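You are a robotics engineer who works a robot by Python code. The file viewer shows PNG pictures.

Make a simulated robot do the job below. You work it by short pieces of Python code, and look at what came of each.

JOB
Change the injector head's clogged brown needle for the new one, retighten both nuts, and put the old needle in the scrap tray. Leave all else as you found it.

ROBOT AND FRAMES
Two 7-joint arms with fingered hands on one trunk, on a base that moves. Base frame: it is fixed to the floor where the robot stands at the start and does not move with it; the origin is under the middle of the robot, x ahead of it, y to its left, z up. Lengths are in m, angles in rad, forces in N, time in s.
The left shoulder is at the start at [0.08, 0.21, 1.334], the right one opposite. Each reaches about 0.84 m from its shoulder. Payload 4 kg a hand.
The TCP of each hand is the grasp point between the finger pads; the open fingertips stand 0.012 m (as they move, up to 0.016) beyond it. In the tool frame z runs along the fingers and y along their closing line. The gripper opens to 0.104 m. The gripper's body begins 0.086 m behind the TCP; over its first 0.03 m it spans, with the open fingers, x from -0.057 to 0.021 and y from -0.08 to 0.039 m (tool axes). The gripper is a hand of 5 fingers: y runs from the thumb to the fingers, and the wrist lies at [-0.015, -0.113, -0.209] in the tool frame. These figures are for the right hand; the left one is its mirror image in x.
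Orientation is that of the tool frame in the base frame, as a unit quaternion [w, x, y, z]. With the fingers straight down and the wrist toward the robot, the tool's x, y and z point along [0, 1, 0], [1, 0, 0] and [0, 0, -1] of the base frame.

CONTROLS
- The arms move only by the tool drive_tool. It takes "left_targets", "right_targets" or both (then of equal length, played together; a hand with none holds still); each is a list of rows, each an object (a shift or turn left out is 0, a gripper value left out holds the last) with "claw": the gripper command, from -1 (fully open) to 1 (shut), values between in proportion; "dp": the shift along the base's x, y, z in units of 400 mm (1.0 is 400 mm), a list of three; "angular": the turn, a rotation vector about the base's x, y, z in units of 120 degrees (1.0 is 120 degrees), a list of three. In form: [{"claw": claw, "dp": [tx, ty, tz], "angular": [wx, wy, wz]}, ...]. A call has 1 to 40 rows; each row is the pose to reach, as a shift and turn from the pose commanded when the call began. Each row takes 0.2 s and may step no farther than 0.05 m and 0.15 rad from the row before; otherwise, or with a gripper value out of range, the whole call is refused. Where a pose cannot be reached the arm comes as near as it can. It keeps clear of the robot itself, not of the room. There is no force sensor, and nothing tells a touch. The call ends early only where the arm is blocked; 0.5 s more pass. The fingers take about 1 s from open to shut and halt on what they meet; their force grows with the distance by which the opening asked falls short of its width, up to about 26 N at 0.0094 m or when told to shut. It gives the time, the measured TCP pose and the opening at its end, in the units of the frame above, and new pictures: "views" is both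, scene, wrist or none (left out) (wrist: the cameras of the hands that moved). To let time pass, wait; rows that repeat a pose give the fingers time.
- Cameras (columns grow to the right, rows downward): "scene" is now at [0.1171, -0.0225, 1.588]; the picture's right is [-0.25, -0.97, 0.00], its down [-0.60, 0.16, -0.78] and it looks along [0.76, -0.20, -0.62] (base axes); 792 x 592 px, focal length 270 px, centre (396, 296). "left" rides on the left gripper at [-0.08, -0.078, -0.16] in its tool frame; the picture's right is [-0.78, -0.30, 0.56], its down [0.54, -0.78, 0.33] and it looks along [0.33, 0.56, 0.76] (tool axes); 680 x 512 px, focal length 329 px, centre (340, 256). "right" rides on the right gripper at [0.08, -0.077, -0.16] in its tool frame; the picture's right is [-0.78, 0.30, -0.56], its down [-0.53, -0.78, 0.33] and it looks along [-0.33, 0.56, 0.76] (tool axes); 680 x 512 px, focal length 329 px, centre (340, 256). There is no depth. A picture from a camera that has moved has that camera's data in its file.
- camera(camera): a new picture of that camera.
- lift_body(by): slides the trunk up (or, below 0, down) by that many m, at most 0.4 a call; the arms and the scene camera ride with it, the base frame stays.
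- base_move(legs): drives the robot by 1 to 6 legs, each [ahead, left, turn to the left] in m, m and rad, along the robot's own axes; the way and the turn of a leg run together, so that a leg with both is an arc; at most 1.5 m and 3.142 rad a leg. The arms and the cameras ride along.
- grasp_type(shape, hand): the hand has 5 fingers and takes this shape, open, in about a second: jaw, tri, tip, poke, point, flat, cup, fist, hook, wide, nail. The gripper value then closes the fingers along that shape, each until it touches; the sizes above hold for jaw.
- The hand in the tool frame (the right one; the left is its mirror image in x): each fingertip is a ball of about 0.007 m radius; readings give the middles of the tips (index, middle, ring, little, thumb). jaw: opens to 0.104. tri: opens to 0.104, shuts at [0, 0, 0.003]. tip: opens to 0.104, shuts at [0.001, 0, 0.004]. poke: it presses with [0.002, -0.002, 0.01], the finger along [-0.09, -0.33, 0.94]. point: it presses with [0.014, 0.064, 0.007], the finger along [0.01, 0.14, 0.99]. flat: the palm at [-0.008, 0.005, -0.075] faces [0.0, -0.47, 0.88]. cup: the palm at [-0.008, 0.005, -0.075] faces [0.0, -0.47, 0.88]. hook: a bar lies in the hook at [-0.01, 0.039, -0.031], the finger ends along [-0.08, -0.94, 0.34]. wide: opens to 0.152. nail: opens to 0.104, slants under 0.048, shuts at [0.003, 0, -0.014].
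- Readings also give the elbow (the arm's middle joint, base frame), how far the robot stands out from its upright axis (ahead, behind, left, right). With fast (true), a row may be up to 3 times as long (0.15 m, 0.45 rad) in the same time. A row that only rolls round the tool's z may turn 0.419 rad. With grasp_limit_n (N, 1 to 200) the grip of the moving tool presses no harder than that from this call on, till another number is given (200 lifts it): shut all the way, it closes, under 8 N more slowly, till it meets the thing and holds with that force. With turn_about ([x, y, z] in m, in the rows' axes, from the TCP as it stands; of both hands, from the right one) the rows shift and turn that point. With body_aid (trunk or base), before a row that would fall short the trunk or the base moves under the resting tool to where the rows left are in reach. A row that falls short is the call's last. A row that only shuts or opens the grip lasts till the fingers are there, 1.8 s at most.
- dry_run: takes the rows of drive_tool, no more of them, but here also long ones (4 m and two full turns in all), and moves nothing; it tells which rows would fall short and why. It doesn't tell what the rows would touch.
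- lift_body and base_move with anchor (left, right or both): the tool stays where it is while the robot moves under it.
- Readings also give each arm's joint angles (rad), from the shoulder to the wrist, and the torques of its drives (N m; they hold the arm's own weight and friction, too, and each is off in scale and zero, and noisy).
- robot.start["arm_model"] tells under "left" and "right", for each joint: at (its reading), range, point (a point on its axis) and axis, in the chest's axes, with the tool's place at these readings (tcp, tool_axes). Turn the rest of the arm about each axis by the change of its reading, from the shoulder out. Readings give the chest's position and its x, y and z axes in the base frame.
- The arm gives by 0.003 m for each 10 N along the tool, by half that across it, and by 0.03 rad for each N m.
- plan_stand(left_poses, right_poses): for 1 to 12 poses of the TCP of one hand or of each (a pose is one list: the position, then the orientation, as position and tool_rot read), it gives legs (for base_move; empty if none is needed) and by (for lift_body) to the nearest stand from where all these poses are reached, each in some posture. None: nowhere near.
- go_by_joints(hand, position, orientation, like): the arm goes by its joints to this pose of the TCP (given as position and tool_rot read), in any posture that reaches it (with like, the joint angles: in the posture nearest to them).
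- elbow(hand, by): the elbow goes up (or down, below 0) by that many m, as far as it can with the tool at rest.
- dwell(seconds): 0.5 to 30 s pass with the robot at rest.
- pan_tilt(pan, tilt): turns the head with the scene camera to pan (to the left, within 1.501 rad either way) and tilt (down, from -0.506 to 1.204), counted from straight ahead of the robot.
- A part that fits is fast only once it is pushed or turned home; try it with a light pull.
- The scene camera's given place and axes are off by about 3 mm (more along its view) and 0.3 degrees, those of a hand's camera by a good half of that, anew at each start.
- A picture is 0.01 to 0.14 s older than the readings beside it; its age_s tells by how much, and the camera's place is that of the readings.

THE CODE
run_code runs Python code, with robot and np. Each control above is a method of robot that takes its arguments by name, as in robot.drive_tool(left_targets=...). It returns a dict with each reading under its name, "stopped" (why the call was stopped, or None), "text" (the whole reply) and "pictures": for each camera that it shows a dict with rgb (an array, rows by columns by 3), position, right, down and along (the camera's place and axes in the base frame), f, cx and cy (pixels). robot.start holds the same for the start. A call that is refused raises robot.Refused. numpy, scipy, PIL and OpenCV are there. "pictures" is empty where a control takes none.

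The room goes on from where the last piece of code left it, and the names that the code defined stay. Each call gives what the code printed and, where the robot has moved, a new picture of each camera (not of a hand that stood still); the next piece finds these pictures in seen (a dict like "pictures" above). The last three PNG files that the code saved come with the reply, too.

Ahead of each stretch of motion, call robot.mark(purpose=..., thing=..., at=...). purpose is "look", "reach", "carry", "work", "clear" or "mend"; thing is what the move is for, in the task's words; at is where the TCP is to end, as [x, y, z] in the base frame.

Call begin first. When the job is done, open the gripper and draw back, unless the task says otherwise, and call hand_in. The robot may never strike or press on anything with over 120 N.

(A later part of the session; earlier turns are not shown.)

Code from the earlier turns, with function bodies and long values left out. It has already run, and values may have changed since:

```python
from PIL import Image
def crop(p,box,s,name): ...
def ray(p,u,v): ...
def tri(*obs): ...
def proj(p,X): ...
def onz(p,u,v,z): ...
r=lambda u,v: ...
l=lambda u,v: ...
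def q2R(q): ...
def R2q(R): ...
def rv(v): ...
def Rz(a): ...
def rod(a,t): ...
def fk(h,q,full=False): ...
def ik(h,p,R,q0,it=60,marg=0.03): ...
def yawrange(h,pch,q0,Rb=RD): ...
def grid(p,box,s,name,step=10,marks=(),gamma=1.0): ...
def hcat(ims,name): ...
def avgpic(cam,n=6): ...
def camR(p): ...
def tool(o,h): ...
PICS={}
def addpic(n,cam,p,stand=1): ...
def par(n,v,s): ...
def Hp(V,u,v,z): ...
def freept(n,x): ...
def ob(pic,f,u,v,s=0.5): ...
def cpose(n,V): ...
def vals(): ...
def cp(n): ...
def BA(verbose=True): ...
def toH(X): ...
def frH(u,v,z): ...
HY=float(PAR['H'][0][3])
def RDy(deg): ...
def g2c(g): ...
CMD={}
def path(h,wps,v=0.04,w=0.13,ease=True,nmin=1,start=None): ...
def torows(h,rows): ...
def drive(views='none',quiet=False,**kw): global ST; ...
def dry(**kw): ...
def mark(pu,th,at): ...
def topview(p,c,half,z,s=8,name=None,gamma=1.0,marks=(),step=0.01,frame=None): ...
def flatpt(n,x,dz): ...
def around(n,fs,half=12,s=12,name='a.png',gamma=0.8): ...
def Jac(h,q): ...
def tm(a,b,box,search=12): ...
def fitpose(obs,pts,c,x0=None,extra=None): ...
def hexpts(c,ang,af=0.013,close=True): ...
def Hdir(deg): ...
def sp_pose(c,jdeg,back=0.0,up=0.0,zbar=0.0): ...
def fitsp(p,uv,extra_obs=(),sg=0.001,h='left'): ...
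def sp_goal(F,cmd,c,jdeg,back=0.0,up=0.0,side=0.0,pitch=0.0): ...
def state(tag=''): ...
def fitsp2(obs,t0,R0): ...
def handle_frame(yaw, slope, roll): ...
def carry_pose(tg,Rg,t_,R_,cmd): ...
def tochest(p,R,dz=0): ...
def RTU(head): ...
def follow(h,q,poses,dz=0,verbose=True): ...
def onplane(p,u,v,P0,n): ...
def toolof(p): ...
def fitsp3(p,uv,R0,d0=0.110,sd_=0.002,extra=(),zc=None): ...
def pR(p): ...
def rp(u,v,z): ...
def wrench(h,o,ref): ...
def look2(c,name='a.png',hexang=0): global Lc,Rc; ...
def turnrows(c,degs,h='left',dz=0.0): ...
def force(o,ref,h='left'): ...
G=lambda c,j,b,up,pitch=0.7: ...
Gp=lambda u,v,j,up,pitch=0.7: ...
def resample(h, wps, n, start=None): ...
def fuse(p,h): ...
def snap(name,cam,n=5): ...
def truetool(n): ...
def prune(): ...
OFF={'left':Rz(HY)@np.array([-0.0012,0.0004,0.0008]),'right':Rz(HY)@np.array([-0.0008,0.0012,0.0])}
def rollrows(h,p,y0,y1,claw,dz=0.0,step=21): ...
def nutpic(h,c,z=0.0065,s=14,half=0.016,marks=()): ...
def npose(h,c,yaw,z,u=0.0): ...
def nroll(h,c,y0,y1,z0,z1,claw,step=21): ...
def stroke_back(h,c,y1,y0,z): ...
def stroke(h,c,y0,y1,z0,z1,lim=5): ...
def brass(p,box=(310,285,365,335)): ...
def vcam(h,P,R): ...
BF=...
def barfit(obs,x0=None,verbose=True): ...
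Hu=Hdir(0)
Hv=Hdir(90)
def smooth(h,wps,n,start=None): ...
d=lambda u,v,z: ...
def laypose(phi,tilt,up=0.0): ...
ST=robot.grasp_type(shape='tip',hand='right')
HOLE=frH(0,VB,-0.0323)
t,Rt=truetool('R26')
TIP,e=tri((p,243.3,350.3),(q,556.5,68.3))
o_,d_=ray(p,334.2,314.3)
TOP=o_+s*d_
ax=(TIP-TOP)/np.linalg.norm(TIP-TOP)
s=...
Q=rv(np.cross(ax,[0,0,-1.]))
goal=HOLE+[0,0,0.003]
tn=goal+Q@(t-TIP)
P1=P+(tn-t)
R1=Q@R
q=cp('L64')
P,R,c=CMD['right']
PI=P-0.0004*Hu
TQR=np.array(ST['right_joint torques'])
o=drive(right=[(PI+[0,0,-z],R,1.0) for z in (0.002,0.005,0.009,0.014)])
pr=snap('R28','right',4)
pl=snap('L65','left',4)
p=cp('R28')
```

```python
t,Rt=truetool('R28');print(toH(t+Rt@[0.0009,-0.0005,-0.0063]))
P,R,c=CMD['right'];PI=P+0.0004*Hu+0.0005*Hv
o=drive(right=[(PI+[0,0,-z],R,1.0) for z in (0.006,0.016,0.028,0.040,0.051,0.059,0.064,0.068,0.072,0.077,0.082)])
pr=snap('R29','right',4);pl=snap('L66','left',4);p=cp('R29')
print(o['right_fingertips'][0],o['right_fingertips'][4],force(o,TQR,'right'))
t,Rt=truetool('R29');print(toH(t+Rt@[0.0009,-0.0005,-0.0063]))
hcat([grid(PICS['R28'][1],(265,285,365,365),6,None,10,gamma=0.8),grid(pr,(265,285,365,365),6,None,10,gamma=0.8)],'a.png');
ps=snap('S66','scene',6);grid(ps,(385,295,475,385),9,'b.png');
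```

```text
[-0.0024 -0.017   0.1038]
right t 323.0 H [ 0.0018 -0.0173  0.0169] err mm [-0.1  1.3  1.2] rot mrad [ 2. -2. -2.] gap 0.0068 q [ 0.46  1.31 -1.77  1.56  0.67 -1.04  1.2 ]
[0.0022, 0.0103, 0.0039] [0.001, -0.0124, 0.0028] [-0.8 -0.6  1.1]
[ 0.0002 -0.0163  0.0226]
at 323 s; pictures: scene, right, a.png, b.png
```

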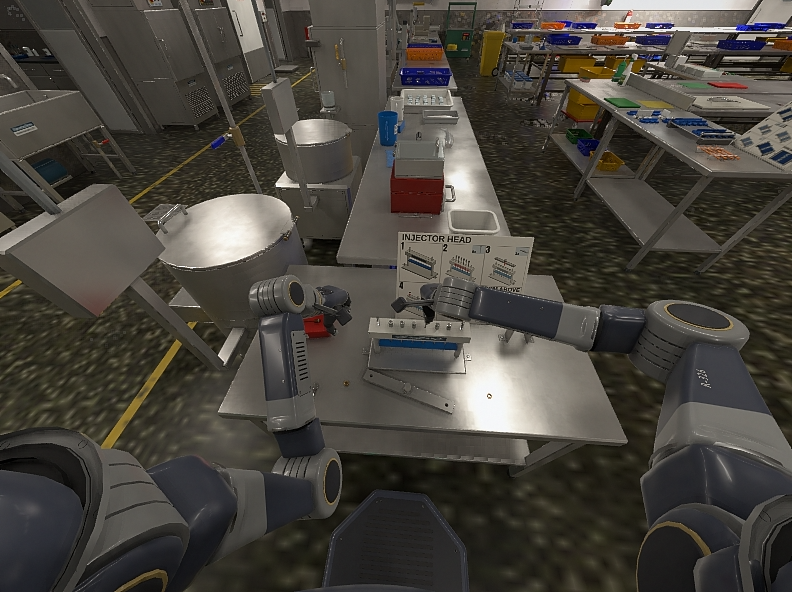

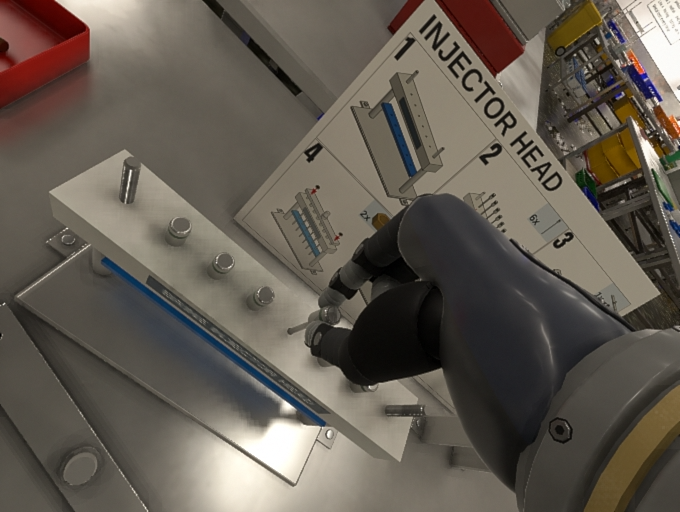

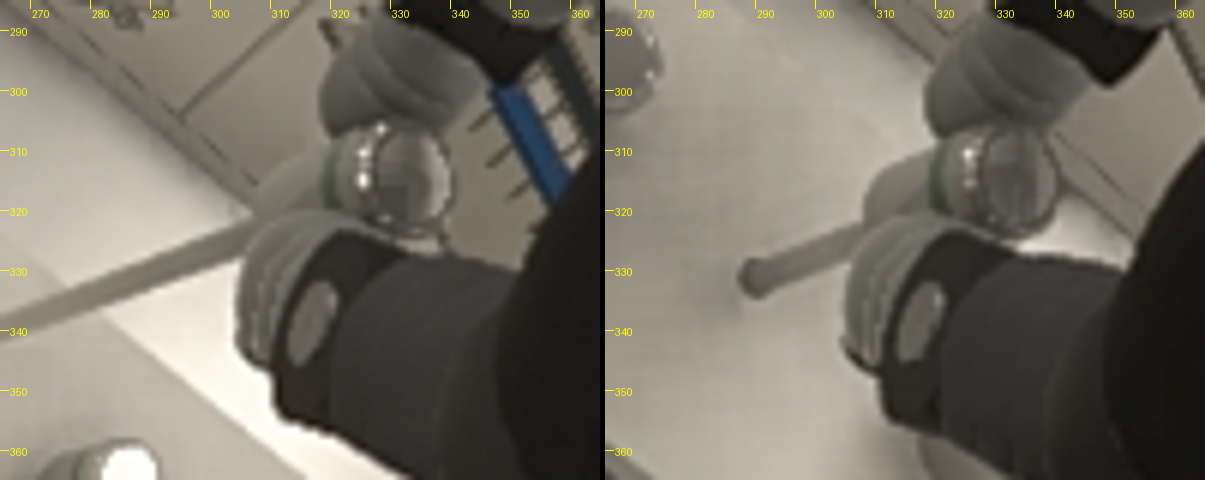

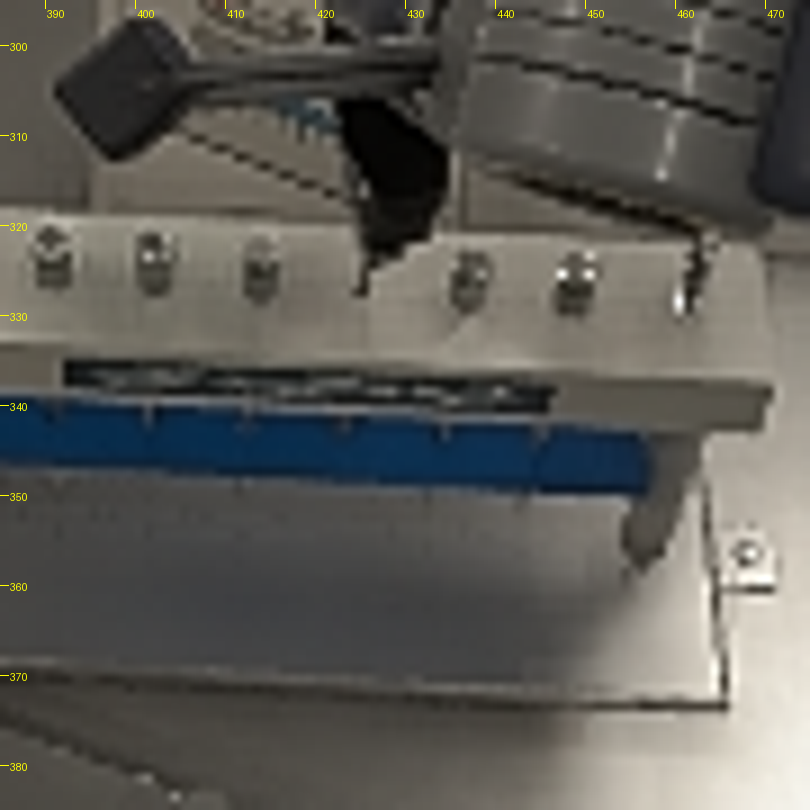

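```python
P,R,c=CMD['right']
mark('work','new needle',P+[0,0,-0.037])
o=drive(right=[(P+[0,0,-z],R,1.0) for z in (0.006,0.015,0.024,0.030,0.034,0.037)])
pr=snap('R30','right',4);pl=snap('L67','left',4);p=cp('R30')
print(o['right_fingertips'][0],o['right_fingertips'][4],force(o,TQR,'right'))
t,Rt=truetool('R30');print(toH(t+Rt@[0.0009,-0.0005,-0.0063]))
hcat([grid(pr,(265,265,365,365),7,None,10,gamma=0.8),grid(pl,(490,10,610,130),6,None,10,gamma=0.8)],'a.png');
```

```text
right t 324.5 H [ 0.0006 -0.0157 -0.0173] err mm [-1.3  2.9  4. ] rot mrad [ 1. -6. -2.] gap 0.0067 q [ 0.46  1.23 -1.81  1.5   0.58 -0.99  1.22]
[0.0022, 0.0103, 0.0039] [0.001, -0.0124, 0.0028] [-0.4 -0.5 -4.2]
[-0.0007 -0.0157 -0.0112]
at 324 s; pictures: scene, right, a.png
```

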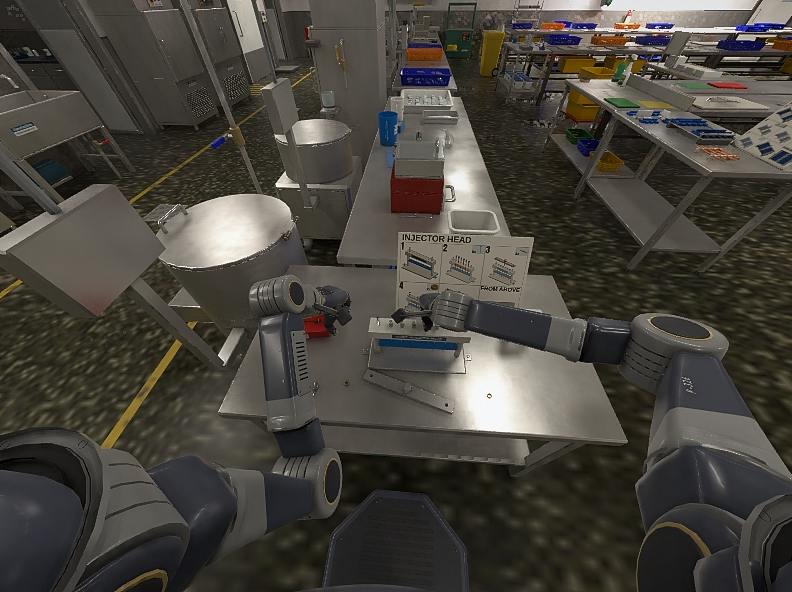

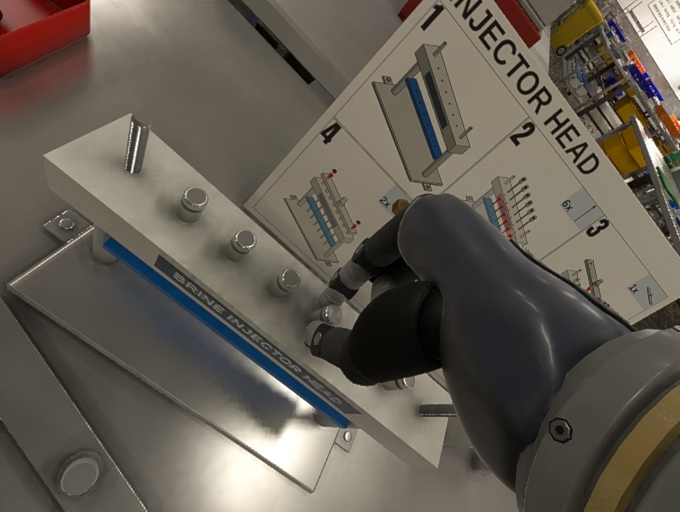

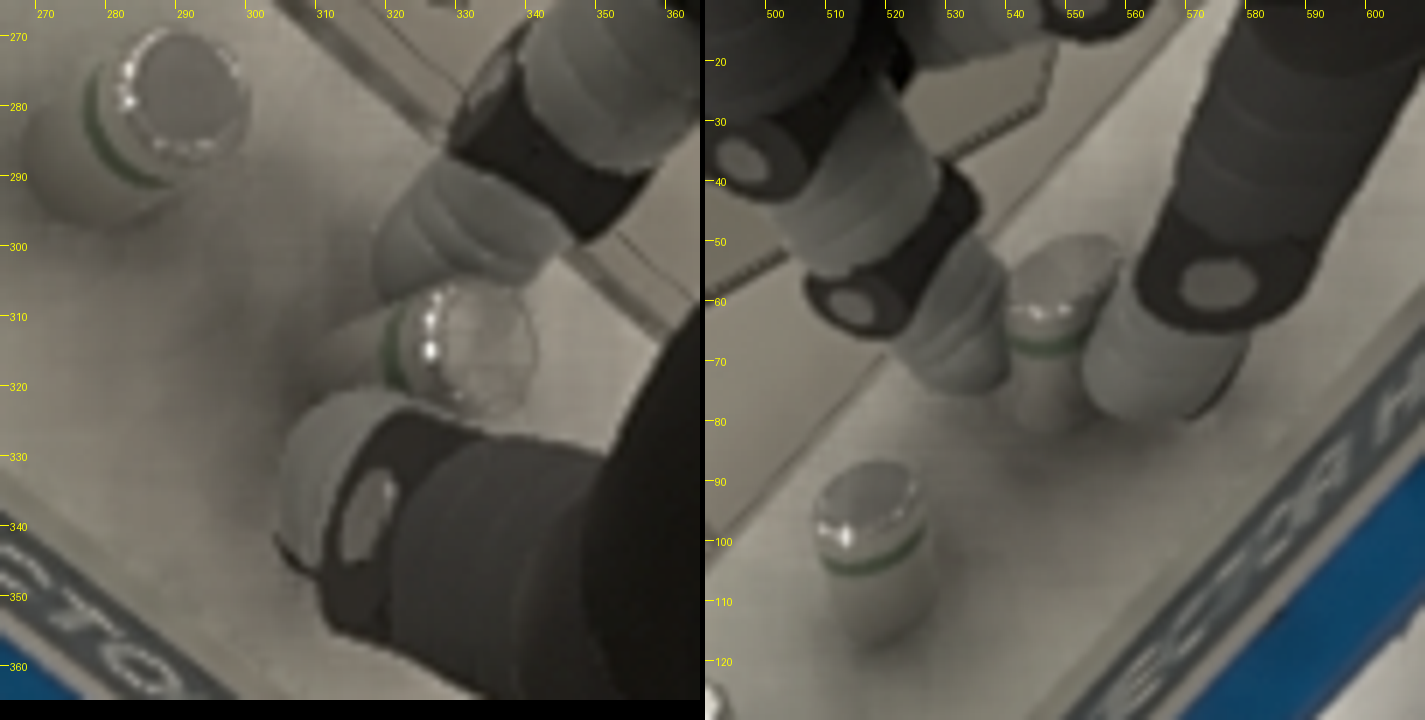

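```python
SB=0.100;TAU=13
def barhand(h,cu,cv,yaw,z,dy=0.0,roll=0.0):
    """command pose of hand h for the bar with centre (cu,cv), yaw deg; z = H height of the fingertip centres"""
    sg=1 if h=='left' else -1;U=Hdir(yaw);Vv=Hdir(yaw+90)
    R=rv(np.radians(-1.7+roll)*Vv)@rv(-sg*np.radians(TAU)*U)@RDy(yaw)
    X=frH(cu,cv,z)+sg*SB*Vv+dy*U
    off=OFF[h]*[1,1,0]
    return X-R@np.array([-sg*0.0004,-0.001,0.0034])-off,R
CB=(-0.1229,0.0247,-18.1)
for h in('left','right'):
    P_,R_=barhand(h,*CB,-0.1749);print(h,toH(P_),'cam',toH(vcam(h,P_,R_)['position']),'wrist',toH(P_+R_@[0.015*(1 if h=='left' else -1),-0.113,-0.209]))
    c_=vcam(h,P_,R_);Rb=Rz(np.radians(CB[2]))
    print({f:proj(c_,frH(*(np.array([CB[0],CB[1],-0.1706])+Rb@BF[f]))).round(0).tolist() for f in ('hL','hR','knob')})
P,R,c=CMD['right']
pre=[(P+[0,0,0.002],R,g2c(0.016)),(P+[0,0,0.003],R,g2c(0.026)),(P+[0,0,0.012],R,g2c(0.03))]
HL=barhand('left',*CB,-0.135);HR=barhand('right',*CB,-0.135)
rr=pre+smooth('right',[(frH(-0.015,-0.022,0.02),RDy(7),g2c(0.036)),(frH(-0.10,-0.06,0.0),rv(np.radians(6)*Hdir(-7))@RDy(-7),g2c(0.04)),(HR[0]+[0,0,0.05],HR[1],None),(*HR,g2c(0.041))],13,start=pre[-1])
rl=[tuple(CMD['left'])]*3+smooth('left',[(frH(-0.095,0.15,-0.02),rv(np.radians(-9)*Hdir(-18))@RDy(-18),None),(HL[0]+[0,0,0.05]-0.003*Hu,HL[1],None),(*HL,g2c(0.041))],13)
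print([round(float(np.linalg.norm(vcam('left',a[0],a[1])['position']-vcam('right',b[0],b[1])['position'])),3) for a,b in zip(rl,rr)])
dry(left=rl,right=rr)
for h,st in(('left',HL),('right',HR)):
    follow(h,np.array(ST[h+'_joint angles']),[st,barhand(h,*CB,-0.175),barhand(h,-0.12,0,0,-0.1),barhand(h,-0.1,0,0,0.03),barhand(h,0,0,0,0.03),barhand(h,0,0,0,-0.004)]);
```

```text
left [-0.0898  0.1192 -0.1716] cam [-0.1816  0.1067 -0.0012] wrist [-0.1838  0.2146  0.0252]
{'hL': [325.0, 327.0], 'hR': [749.0, 127.0], 'knob': [519.0, 203.0]}
right [-0.1522 -0.0731 -0.1716] cam [-0.2182 -0.0088  0.0014] wrist [-0.2843 -0.0949  0.0252]
{'hL': [-74.0, 129.0], 'hR': [348.0, 329.0], 'knob': [155.0, 205.0]}
[0.133, 0.132, 0.129, 0.125, 0.118, 0.113, 0.111, 0.112, 0.115, 0.114, 0.114, 0.119, 0.121, 0.121, 0.121, 0.121]
every row is in reach
left fingertips at the last pose, as now bent (base frame): [[0.85, 0.102, 0.848], [0.819, 0.122, 0.894], [0.815, 0.14, 0.899], [0.814, 0.152, 0.903], [0.796, 0.103, 0.847]]
right fingertips at the last pose, as now bent (base frame): [[0.83, -0.095, 0.847], [0.815, -0.119, 0.905], [0.813, -0.137, 0.909], [0.811, -0.15, 0.91], [0.808, -0.096, 0.847]]
[-0.09   0.119 -0.132] [-0.74  0.02  0.68  1.53  0.39 -0.95 -0.3 ] 0.0 elbow [ 0.06  0.21 -0.3 ]
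[-0.09   0.119 -0.172] [-0.74  0.02  0.68  1.39  0.44 -0.83 -0.37] 0.0 elbow [ 0.06  0.21 -0.3 ]
[-0.118  0.1   -0.097] [-0.86 -0.13  0.48  1.76 -0.04 -0.95  0.5 ] 0.0 elbow [ 0.03  0.25 -0.3 ]
[-0.098  0.1    0.033] [-0.82  0.16  0.56  2.   -0.06 -1.43  0.3 ] 0.0001 elbow [ 0.09  0.18 -0.3 ]
[0.002 0.1   0.033] [-0.67  0.49  0.61  1.64 -0.11 -1.35  0.09] 0.0 elbow [ 0.17  0.12 -0.27]
[ 0.002  0.1   -0.001] [-0.69  0.43  0.63  1.59 -0.09 -1.24  0.1 ] 0.0 elbow [ 0.15  0.13 -0.28]
[-0.152 -0.073 -0.132] [ 0.99  0.78 -2.29  1.75 -0.16 -1.13  1.94] 0.0 elbow [ 0.19 -0.4  -0.2 ]
[-0.152 -0.073 -0.172] [ 0.97  0.72 -2.33  1.61 -0.23 -1.04  2.  ] 0.0 elbow [ 0.18 -0.39 -0.22]
[-0.118 -0.102 -0.097] [ 0.97  1.12 -2.28  1.78  0.08 -0.75  1.75] 0.0 elbow [ 0.22 -0.45 -0.12]
[-0.098 -0.102  0.033] [ 0.92  1.5  -2.05  2.02  0.53 -0.84  1.66] 0.0 elbow [ 0.25 -0.46 -0.01]
[ 0.002 -0.102  0.033] [ 0.72  1.57 -2.03  1.65  0.82 -0.64  1.48] 0.0 elbow [ 0.29 -0.42  0.01]
[ 0.002 -0.102 -0.001] [ 0.71  1.47 -2.06  1.6   0.71 -0.62  1.51] 0.0 elbow [ 0.29 -0.42 -0.02]
at 324 s; pictures: scene
```

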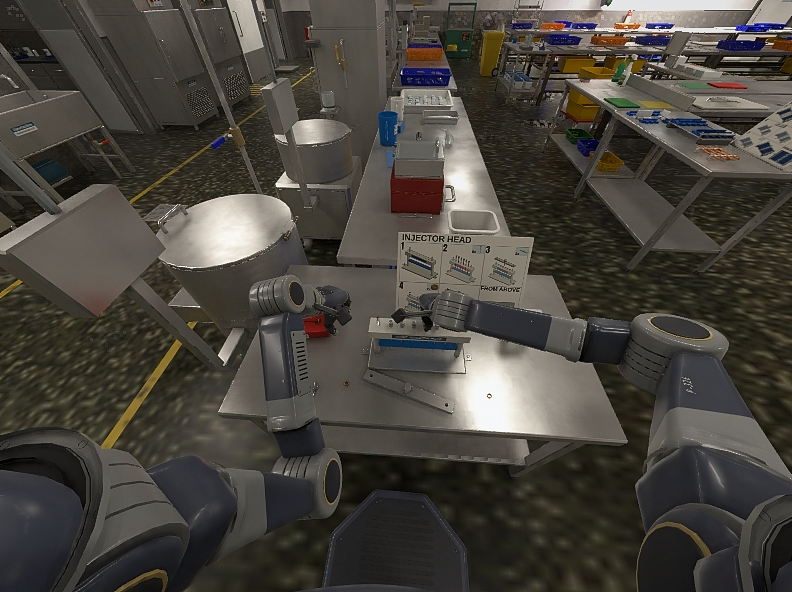

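```python
mark('clear','new needle',pre[-1][0])
o=drive(right=pre,quiet=True)
pl=snap('L68','left',3)
mark('reach','clamp bar',barhand('right',*CB,-0.1749)[0])
o=drive(left=rl[3:],right=rr[3:])
for h in('left','right'): print(o[h+'_fingertips'][0],o[h+'_fingertips'][4])
pr=snap('R31','right',4);pl=snap('L69','left',4)
Image.fromarray(pl['rgb']).resize((1360,1024),Image.BICUBIC).save('a.png');Image.fromarray(pr['rgb']).resize((1360,1024),Image.BICUBIC).save('b.png')
```

```text
left t 328.4 H [-0.0926  0.1184 -0.1302] err mm [-2.8 -0.8  1.5] rot mrad [-2.  3. -0.] gap 0.0411 q [-0.68  0.01  0.61  1.54  0.39 -0.95 -0.29]
right t 328.4 H [-0.1549 -0.0707 -0.1327] err mm [-2.7  2.3 -1. ] rot mrad [2. 1. 5.] gap 0.0392 q [ 0.9   0.85 -2.32  1.76 -0.14 -1.15  2.05]
[0.0001, 0.0276, 0.0039] [0.0006, -0.0279, 0.0024]
[-0.0004, 0.027, 0.0045] [-0.0003, -0.0286, 0.0033]
at 328 s; pictures: scene, right, left, a.png, b.png
```

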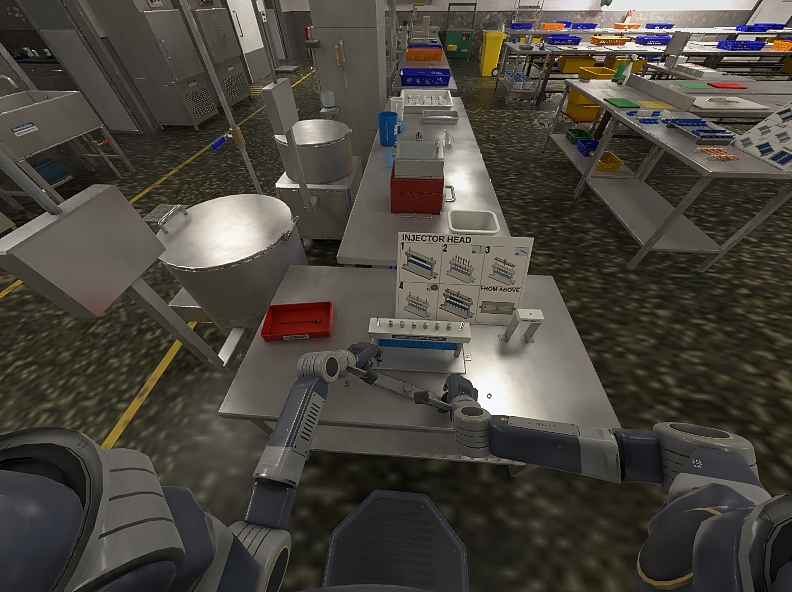

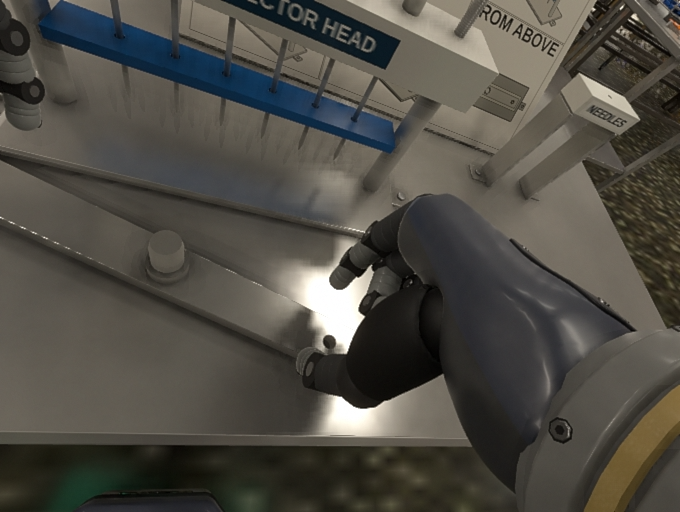

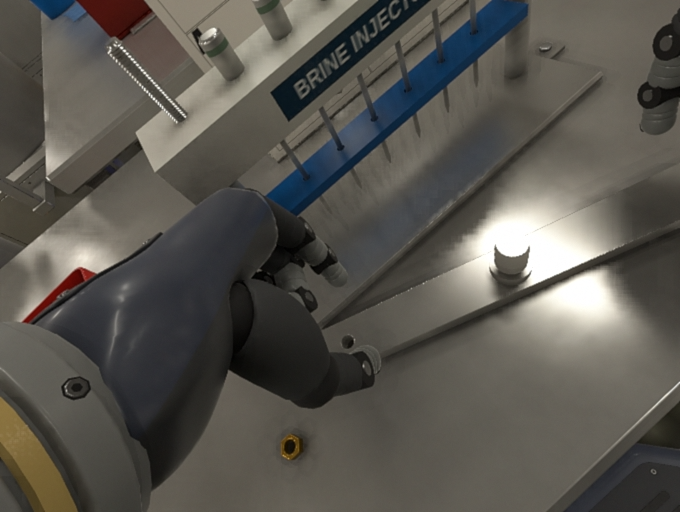

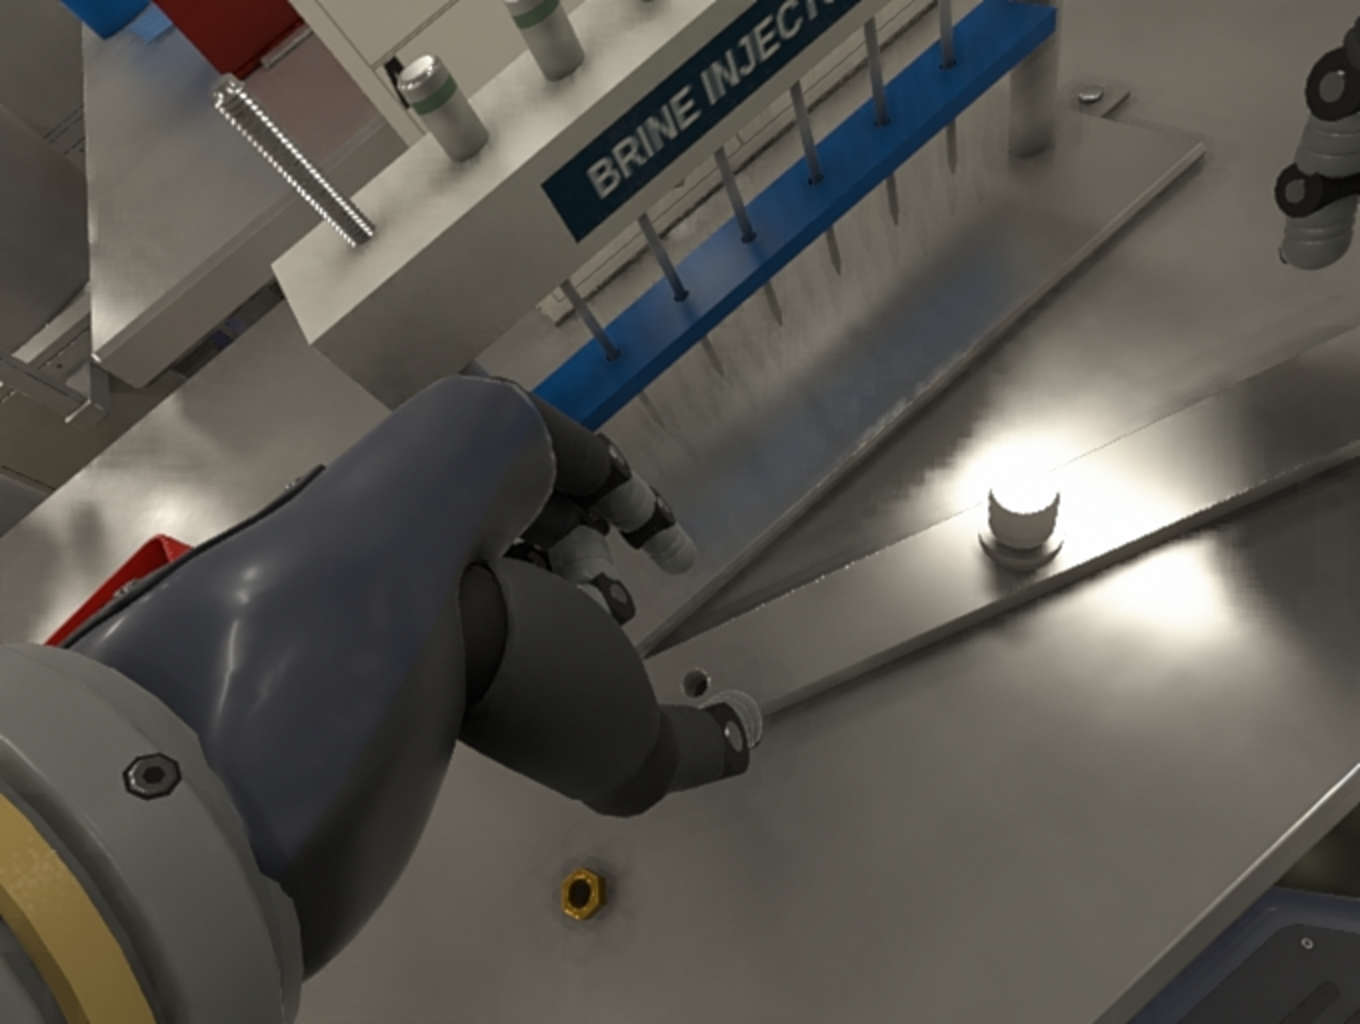

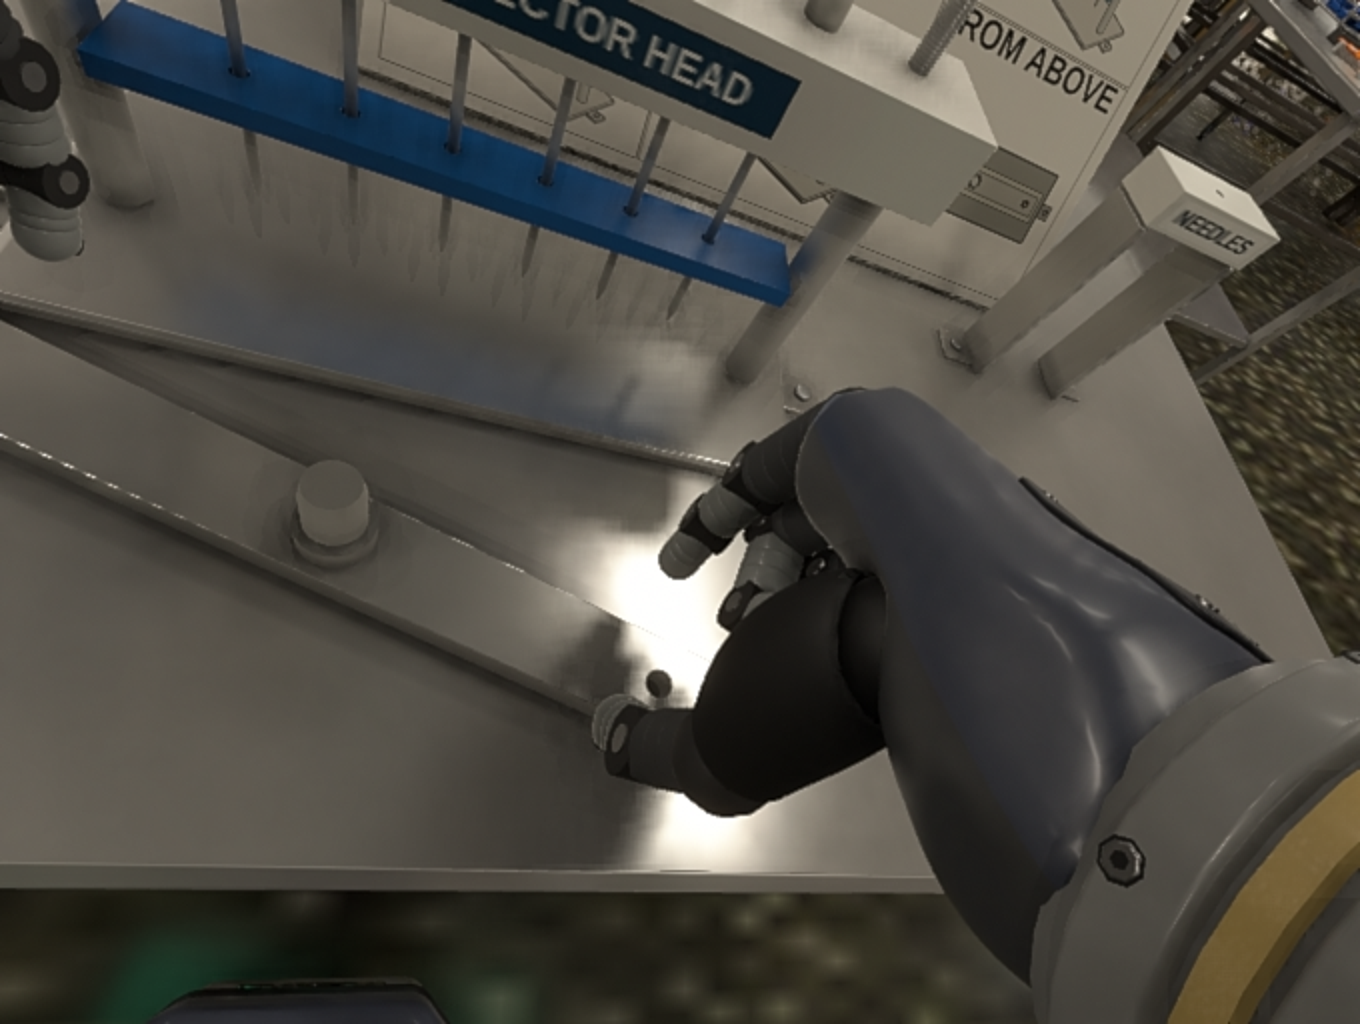

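```python
q=cp('L69');p=cp('R31')
hcat([grid(pl,(325,320,375,370),12,None,5,gamma=0.8),grid(pr,(305,320,355,370),12,None,5,gamma=0.8)],'a.png')
zt_=frH(0,0,-0.1703)[2];Ub=Hdir(CB[2]);Vb=Hdir(CB[2]+90)
for n,c_,px,h in(('L69',q,(348.2,341.6),'left'),('R31',p,(329.2,341.7),'right')):
    t,Rt=truetool(n);X=onz(c_,*px,zt_);tp=np.array(ST[h+'_fingertips']);m=t+Rt@((tp[0]+tp[4])/2)
    print(h,'hole',toH(X),'tipmid',toH(m),'hole-tipmid along U,V',(X-m)@Ub,(X-m)@Vb,'index',toH(t+Rt@tp[0]),'thumb',toH(t+Rt@tp[4]))
print(toH(tri((p,165.8,243),(q,511.3,246.5))[0]))
topview(q,(-0.08,0.11),(0.04,0.04),-0.1753,s=9,name='b.png');
```

```text
left hole [-0.0873  0.1336 -0.1703] tipmid [-0.0928  0.1189 -0.1332] hole-tipmid along U,V 0.0006283833669473975 0.01566294007517795 index [-0.0665  0.11   -0.133 ] thumb [-0.119   0.1279 -0.1333]
right hole [-0.1589 -0.0849 -0.1703] tipmid [-0.1558 -0.0702 -0.1362] hole-tipmid along U,V 0.0015527810175842132 -0.014924765869065123 index [-0.1293 -0.0786 -0.136 ] thumb [-0.1822 -0.0618 -0.1364]
[-0.1233  0.0249 -0.1404]
at 328 s; pictures: a.png, b.png
```

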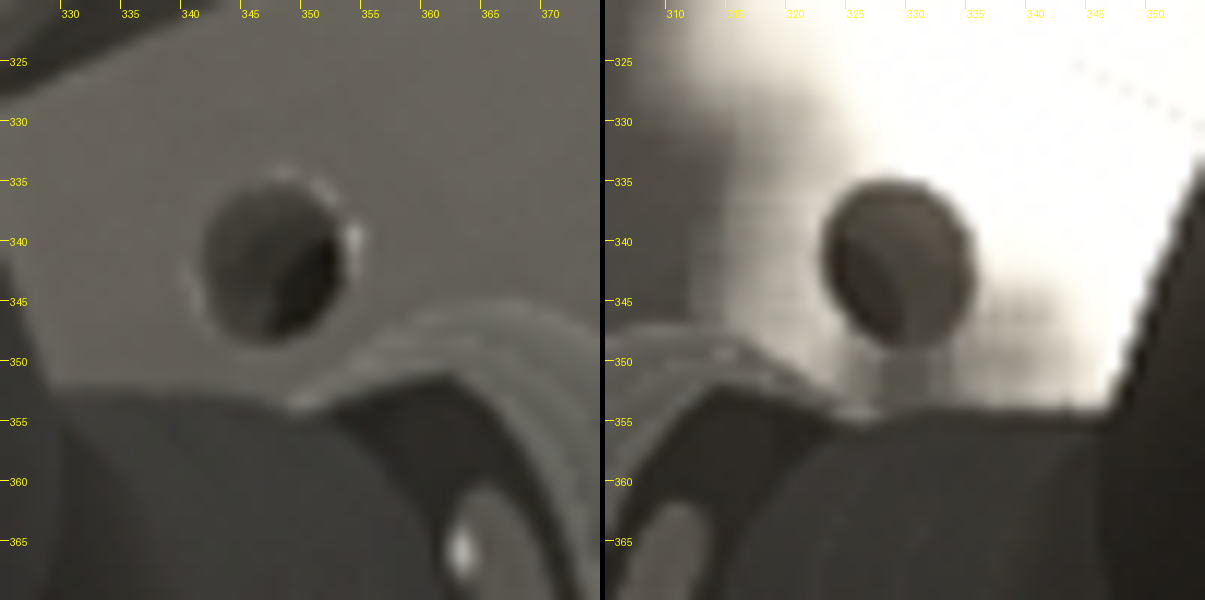

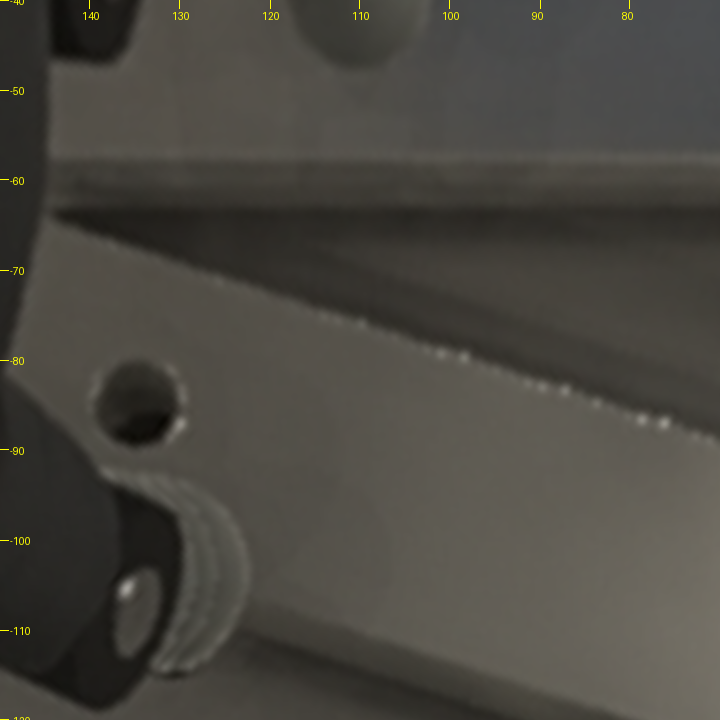

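```python
GL=barhand('left',*CB,-0.1753,dy=0.0002);GR=barhand('right',*CB,-0.1743,dy=0.0014)
rl=smooth('left',[(*GL,g2c(0.039))],6);rr=smooth('right',[(*GR,g2c(0.039))],6)
TQ={h:np.array(ST[h+'_joint torques']) for h in('left','right')}
o=drive(left=rl,right=rr)
pr=snap('R32','right',3);pl=snap('L70','left',3)
for n,h in(('L70','left'),('R32','right')):
    t,Rt=truetool(n);tp=np.array(ST[h+'_fingertips']);print(h,tp[0],tp[4],toH(t+Rt@tp[0]),toH(t+Rt@tp[4]),force(o,TQ[h],h))
hcat([grid(pl,(295,255,405,385),6,None,10,gamma=0.8),grid(pr,(275,255,385,385),6,None,10,gamma=0.8)],'a.png');
```

```text
left t 330.1 H [-0.0918  0.1202 -0.1682] err mm [-2.2  1.   3.8] rot mrad [-2. -2.  0.] gap 0.0392 q [-0.67  0.02  0.6   1.41  0.44 -0.83 -0.36]
right t 330.1 H [-0.1526 -0.0716 -0.1691] err mm [-1.7  1.8  1.9] rot mrad [2. 1. 5.] gap 0.0391 q [ 0.89  0.79 -2.34  1.62 -0.2  -1.07  2.09]
left [-0.0003  0.0251  0.0039] [ 0.0004 -0.0271  0.0034] [-0.068   0.1106 -0.1712] [-0.1174  0.1275 -0.1726] [ 1.4  0.1 -5.9]
right [-0.0004  0.027   0.0045] [ 0.0004 -0.0274  0.003 ] [-0.1272 -0.0789 -0.1726] [-0.1789 -0.0618 -0.1725] [ 1.6  0.8 -6.6]
at 330 s; pictures: scene, right, left, a.png
```

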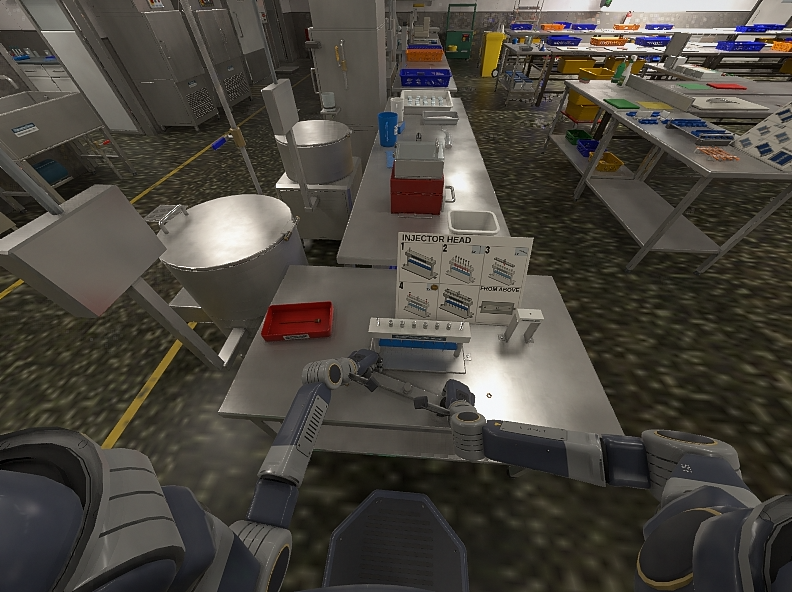

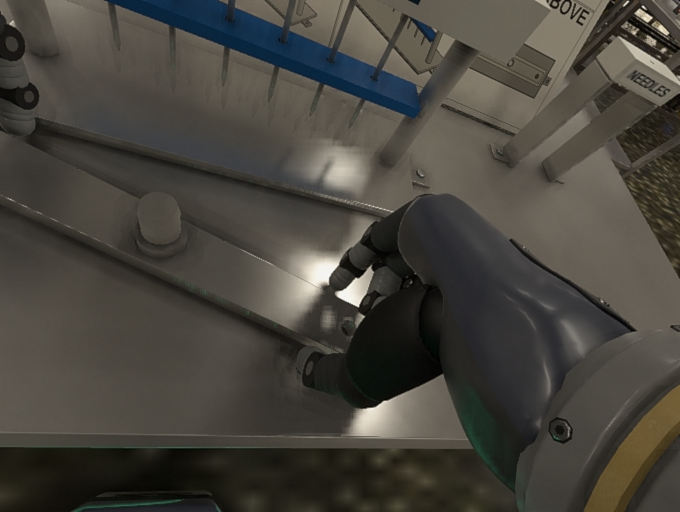

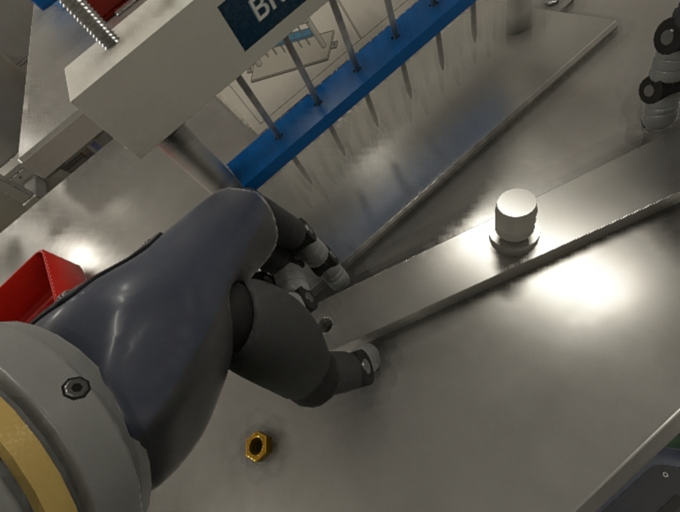

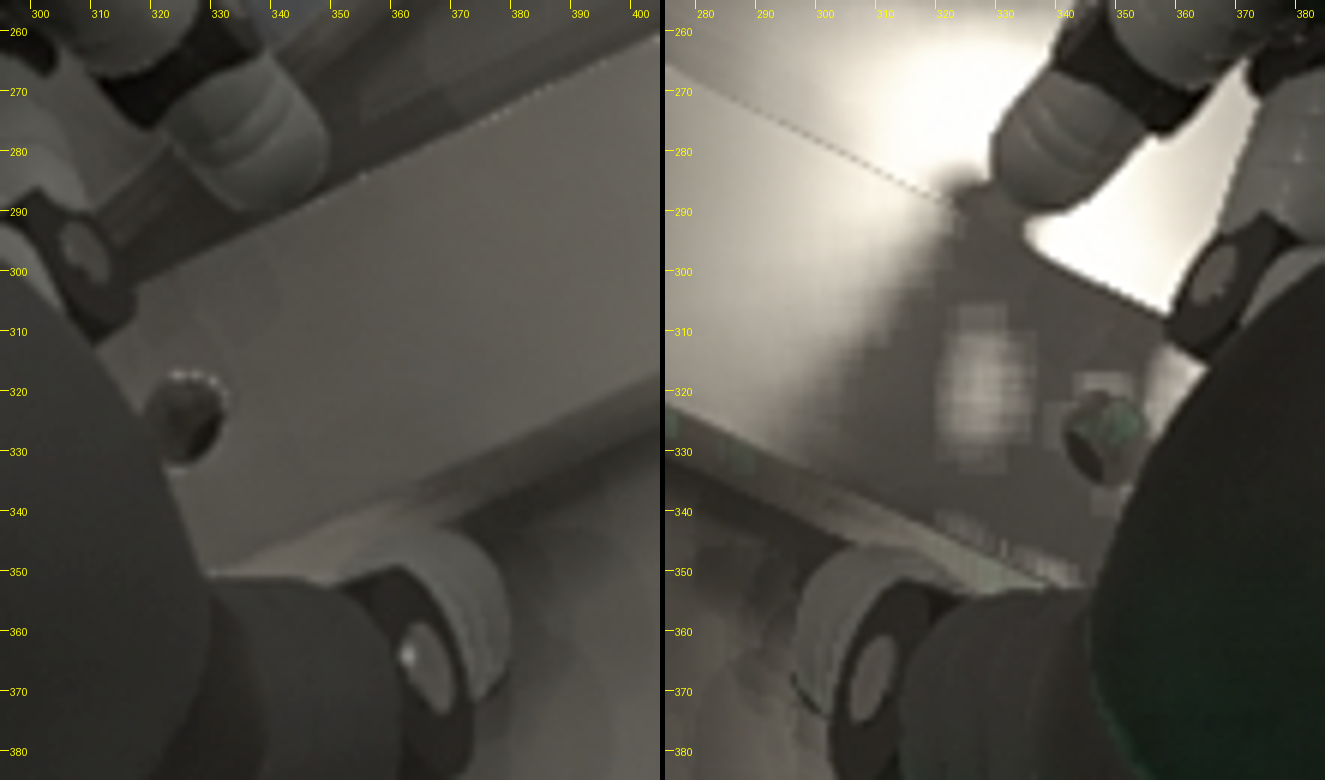

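```python
o=drive(left=[(*GL,1.0)],right=[(*GR,1.0)],grasp_limit_n=16)
pr0=snap('R33','right',3);pl0=snap('L71','left',3)
for n,h in(('L71','left'),('R33','right')):
    t,Rt=truetool(n);tp=np.array(ST[h+'_fingertips']);print(h,tp[0],tp[4],toH(t+Rt@tp[0]),toH(t+Rt@tp[4]),force(o,TQ[h],h))
hcat([grid(pl0,(295,255,405,385),6,None,10,gamma=0.8),grid(pr0,(275,255,385,385),6,None,10,gamma=0.8)],'a.png');
```

```text
left t 331.8 H [-0.0915  0.1204 -0.1685] err mm [-1.9  1.2  3.5] rot mrad [ 0. -1.  1.] gap 0.0281 q [-0.67  0.02  0.6   1.41  0.44 -0.83 -0.36]
right t 331.8 H [-0.1528 -0.0713 -0.1692] err mm [-1.9  2.2  1.8] rot mrad [5. 3. 4.] gap 0.025 q [ 0.89  0.79 -2.34  1.62 -0.2  -1.07  2.09]
left [0.     0.0185 0.003 ] [-0.0018 -0.0221  0.0031] [-0.0738  0.1137 -0.1713] [-0.1129  0.1246 -0.1722] [ 2.  -0.3 -6.4]
right [0.0003 0.0183 0.0036] [ 0.0001 -0.0236  0.0035] [-0.1356 -0.0758 -0.1721] [-0.1756 -0.0632 -0.1731] [ 2.8  0.7 -6.9]
at 332 s; pictures: scene, right, left, a.png
```

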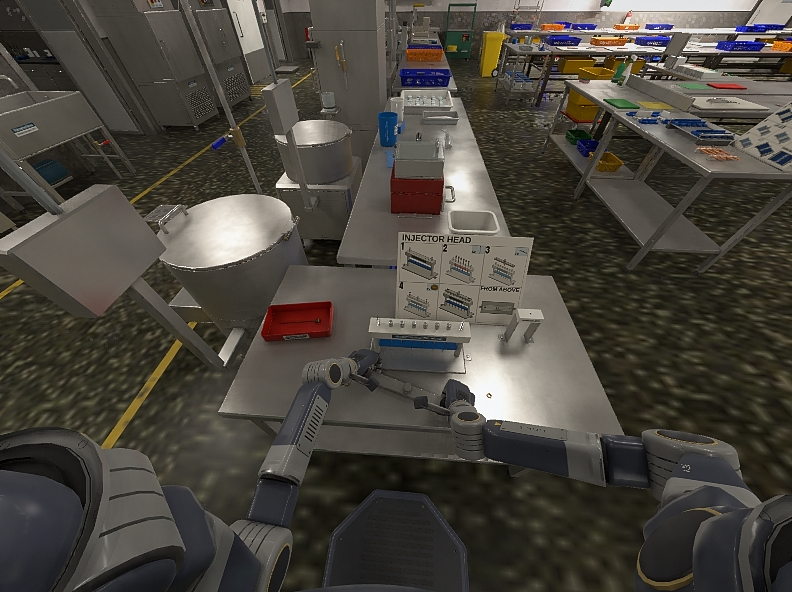

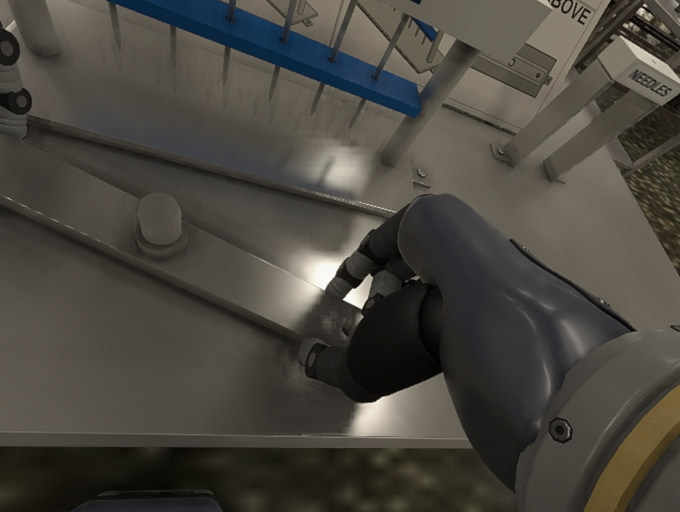

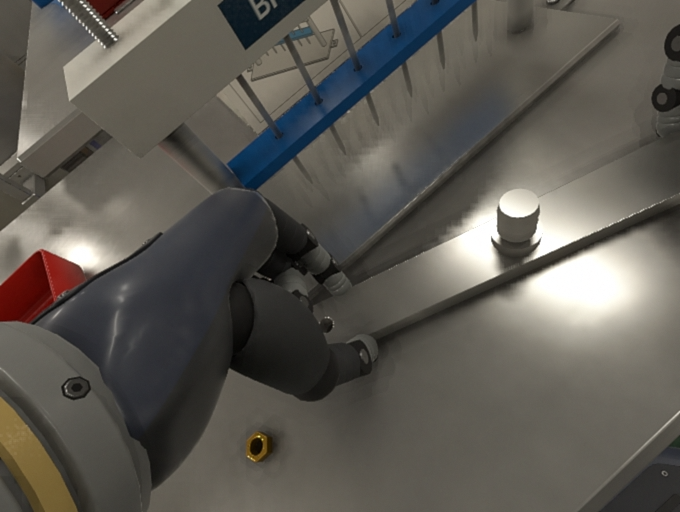

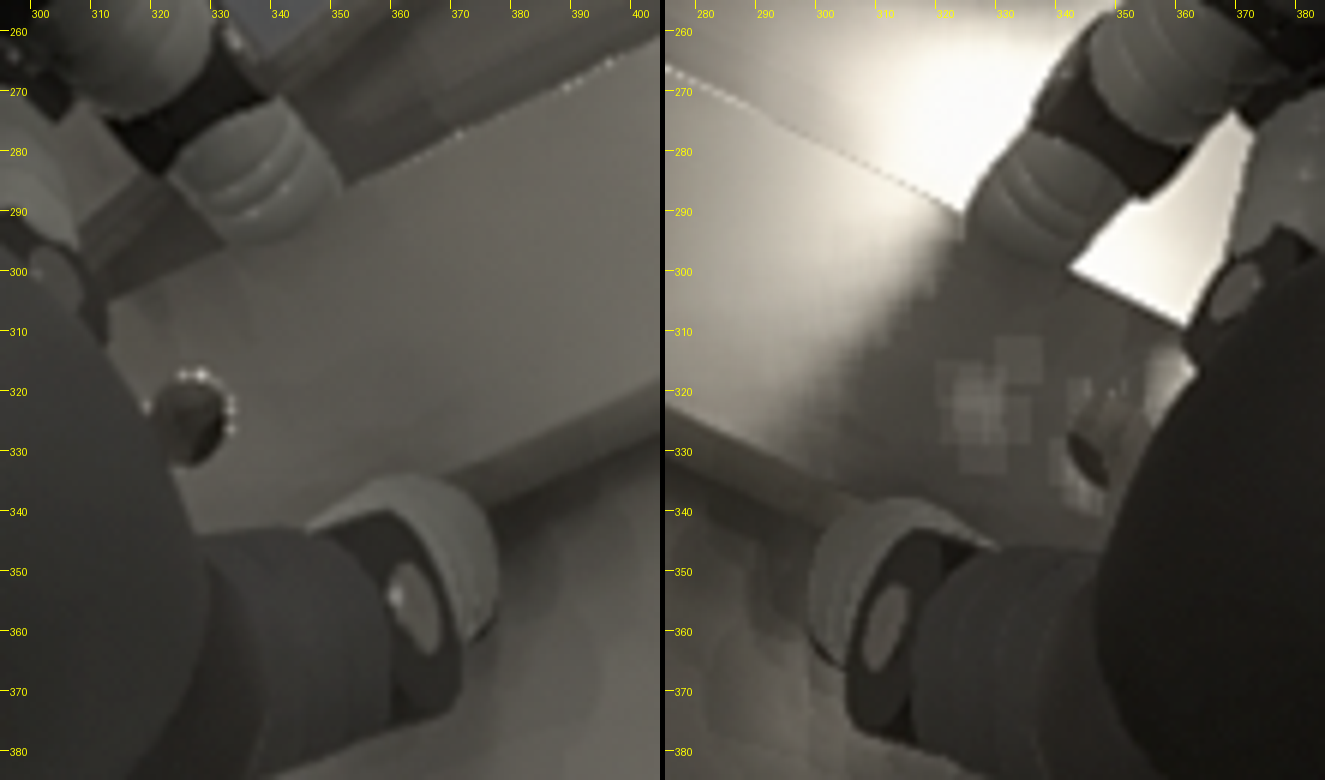

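```python
mark('carry','clamp bar',barhand('right',0,0,0,-0.003)[0])
zs=(0.003,0.006,0.010,0.015)
o=drive(left=[(GL[0]+[0,0,z+0.0008],GL[1],1.0) for z in zs],right=[(GR[0]+[0,0,z],GR[1],1.0) for z in zs])
pr=snap('R34','right',3);pl=snap('L72','left',3)
for n,h in(('L72','left'),('R34','right')):
    t,Rt=truetool(n);tp=np.array(ST[h+'_fingertips']);print(h,tp[0],tp[4],toH(t+Rt@tp[0]),toH(t+Rt@tp[4]),force(o,TQ[h],h))
hcat([grid(pl,(295,255,405,385),6,None,10,gamma=0.8),grid(pr,(275,255,385,385),6,None,10,gamma=0.8)],'a.png')
hcat([grid(pl0,(480,180,555,265),4,None,10),grid(pl,(480,180,555,265),4,None,10),grid(pr0,(122,182,197,267),4,None,10),grid(pr,(122,182,197,267),4,None,10)],'b.png');
print(tm(pl0,pl,(488,186,545,258),10),tm(pr0,pr,(130,188,192,260),10))
```

```text
left t 333.1 H [-0.0908  0.1183 -0.1563] err mm [-1.2 -0.9 -0.1] rot mrad [ 0. -1.  1.] gap 0.0266 q [-0.68  0.01  0.6   1.46  0.42 -0.87 -0.33]
right t 333.1 H [-0.1517 -0.073  -0.156 ] err mm [-0.9  0.5  0. ] rot mrad [ 3. -1.  0.] gap 0.0238 q [ 0.89  0.82 -2.34  1.67 -0.18 -1.1   2.08]
left [0.0007 0.0193 0.0035] [ 0.0003 -0.0217  0.003 ] [-0.0722  0.1129 -0.1591] [-0.1113  0.1253 -0.1597] [-0.8  2.6  4.6]
right [-0.0004  0.0193  0.004 ] [ 0.0003 -0.0215  0.0035] [-0.1337 -0.0782 -0.1592] [-0.1724 -0.065  -0.1598] [-0.4 -1.6  3.2]
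(array([-1.88, -0.42]), 0.98) (array([-0.5 ,  1.08]), 0.95)
at 333 s; pictures: scene, right, left, a.png, b.png
```

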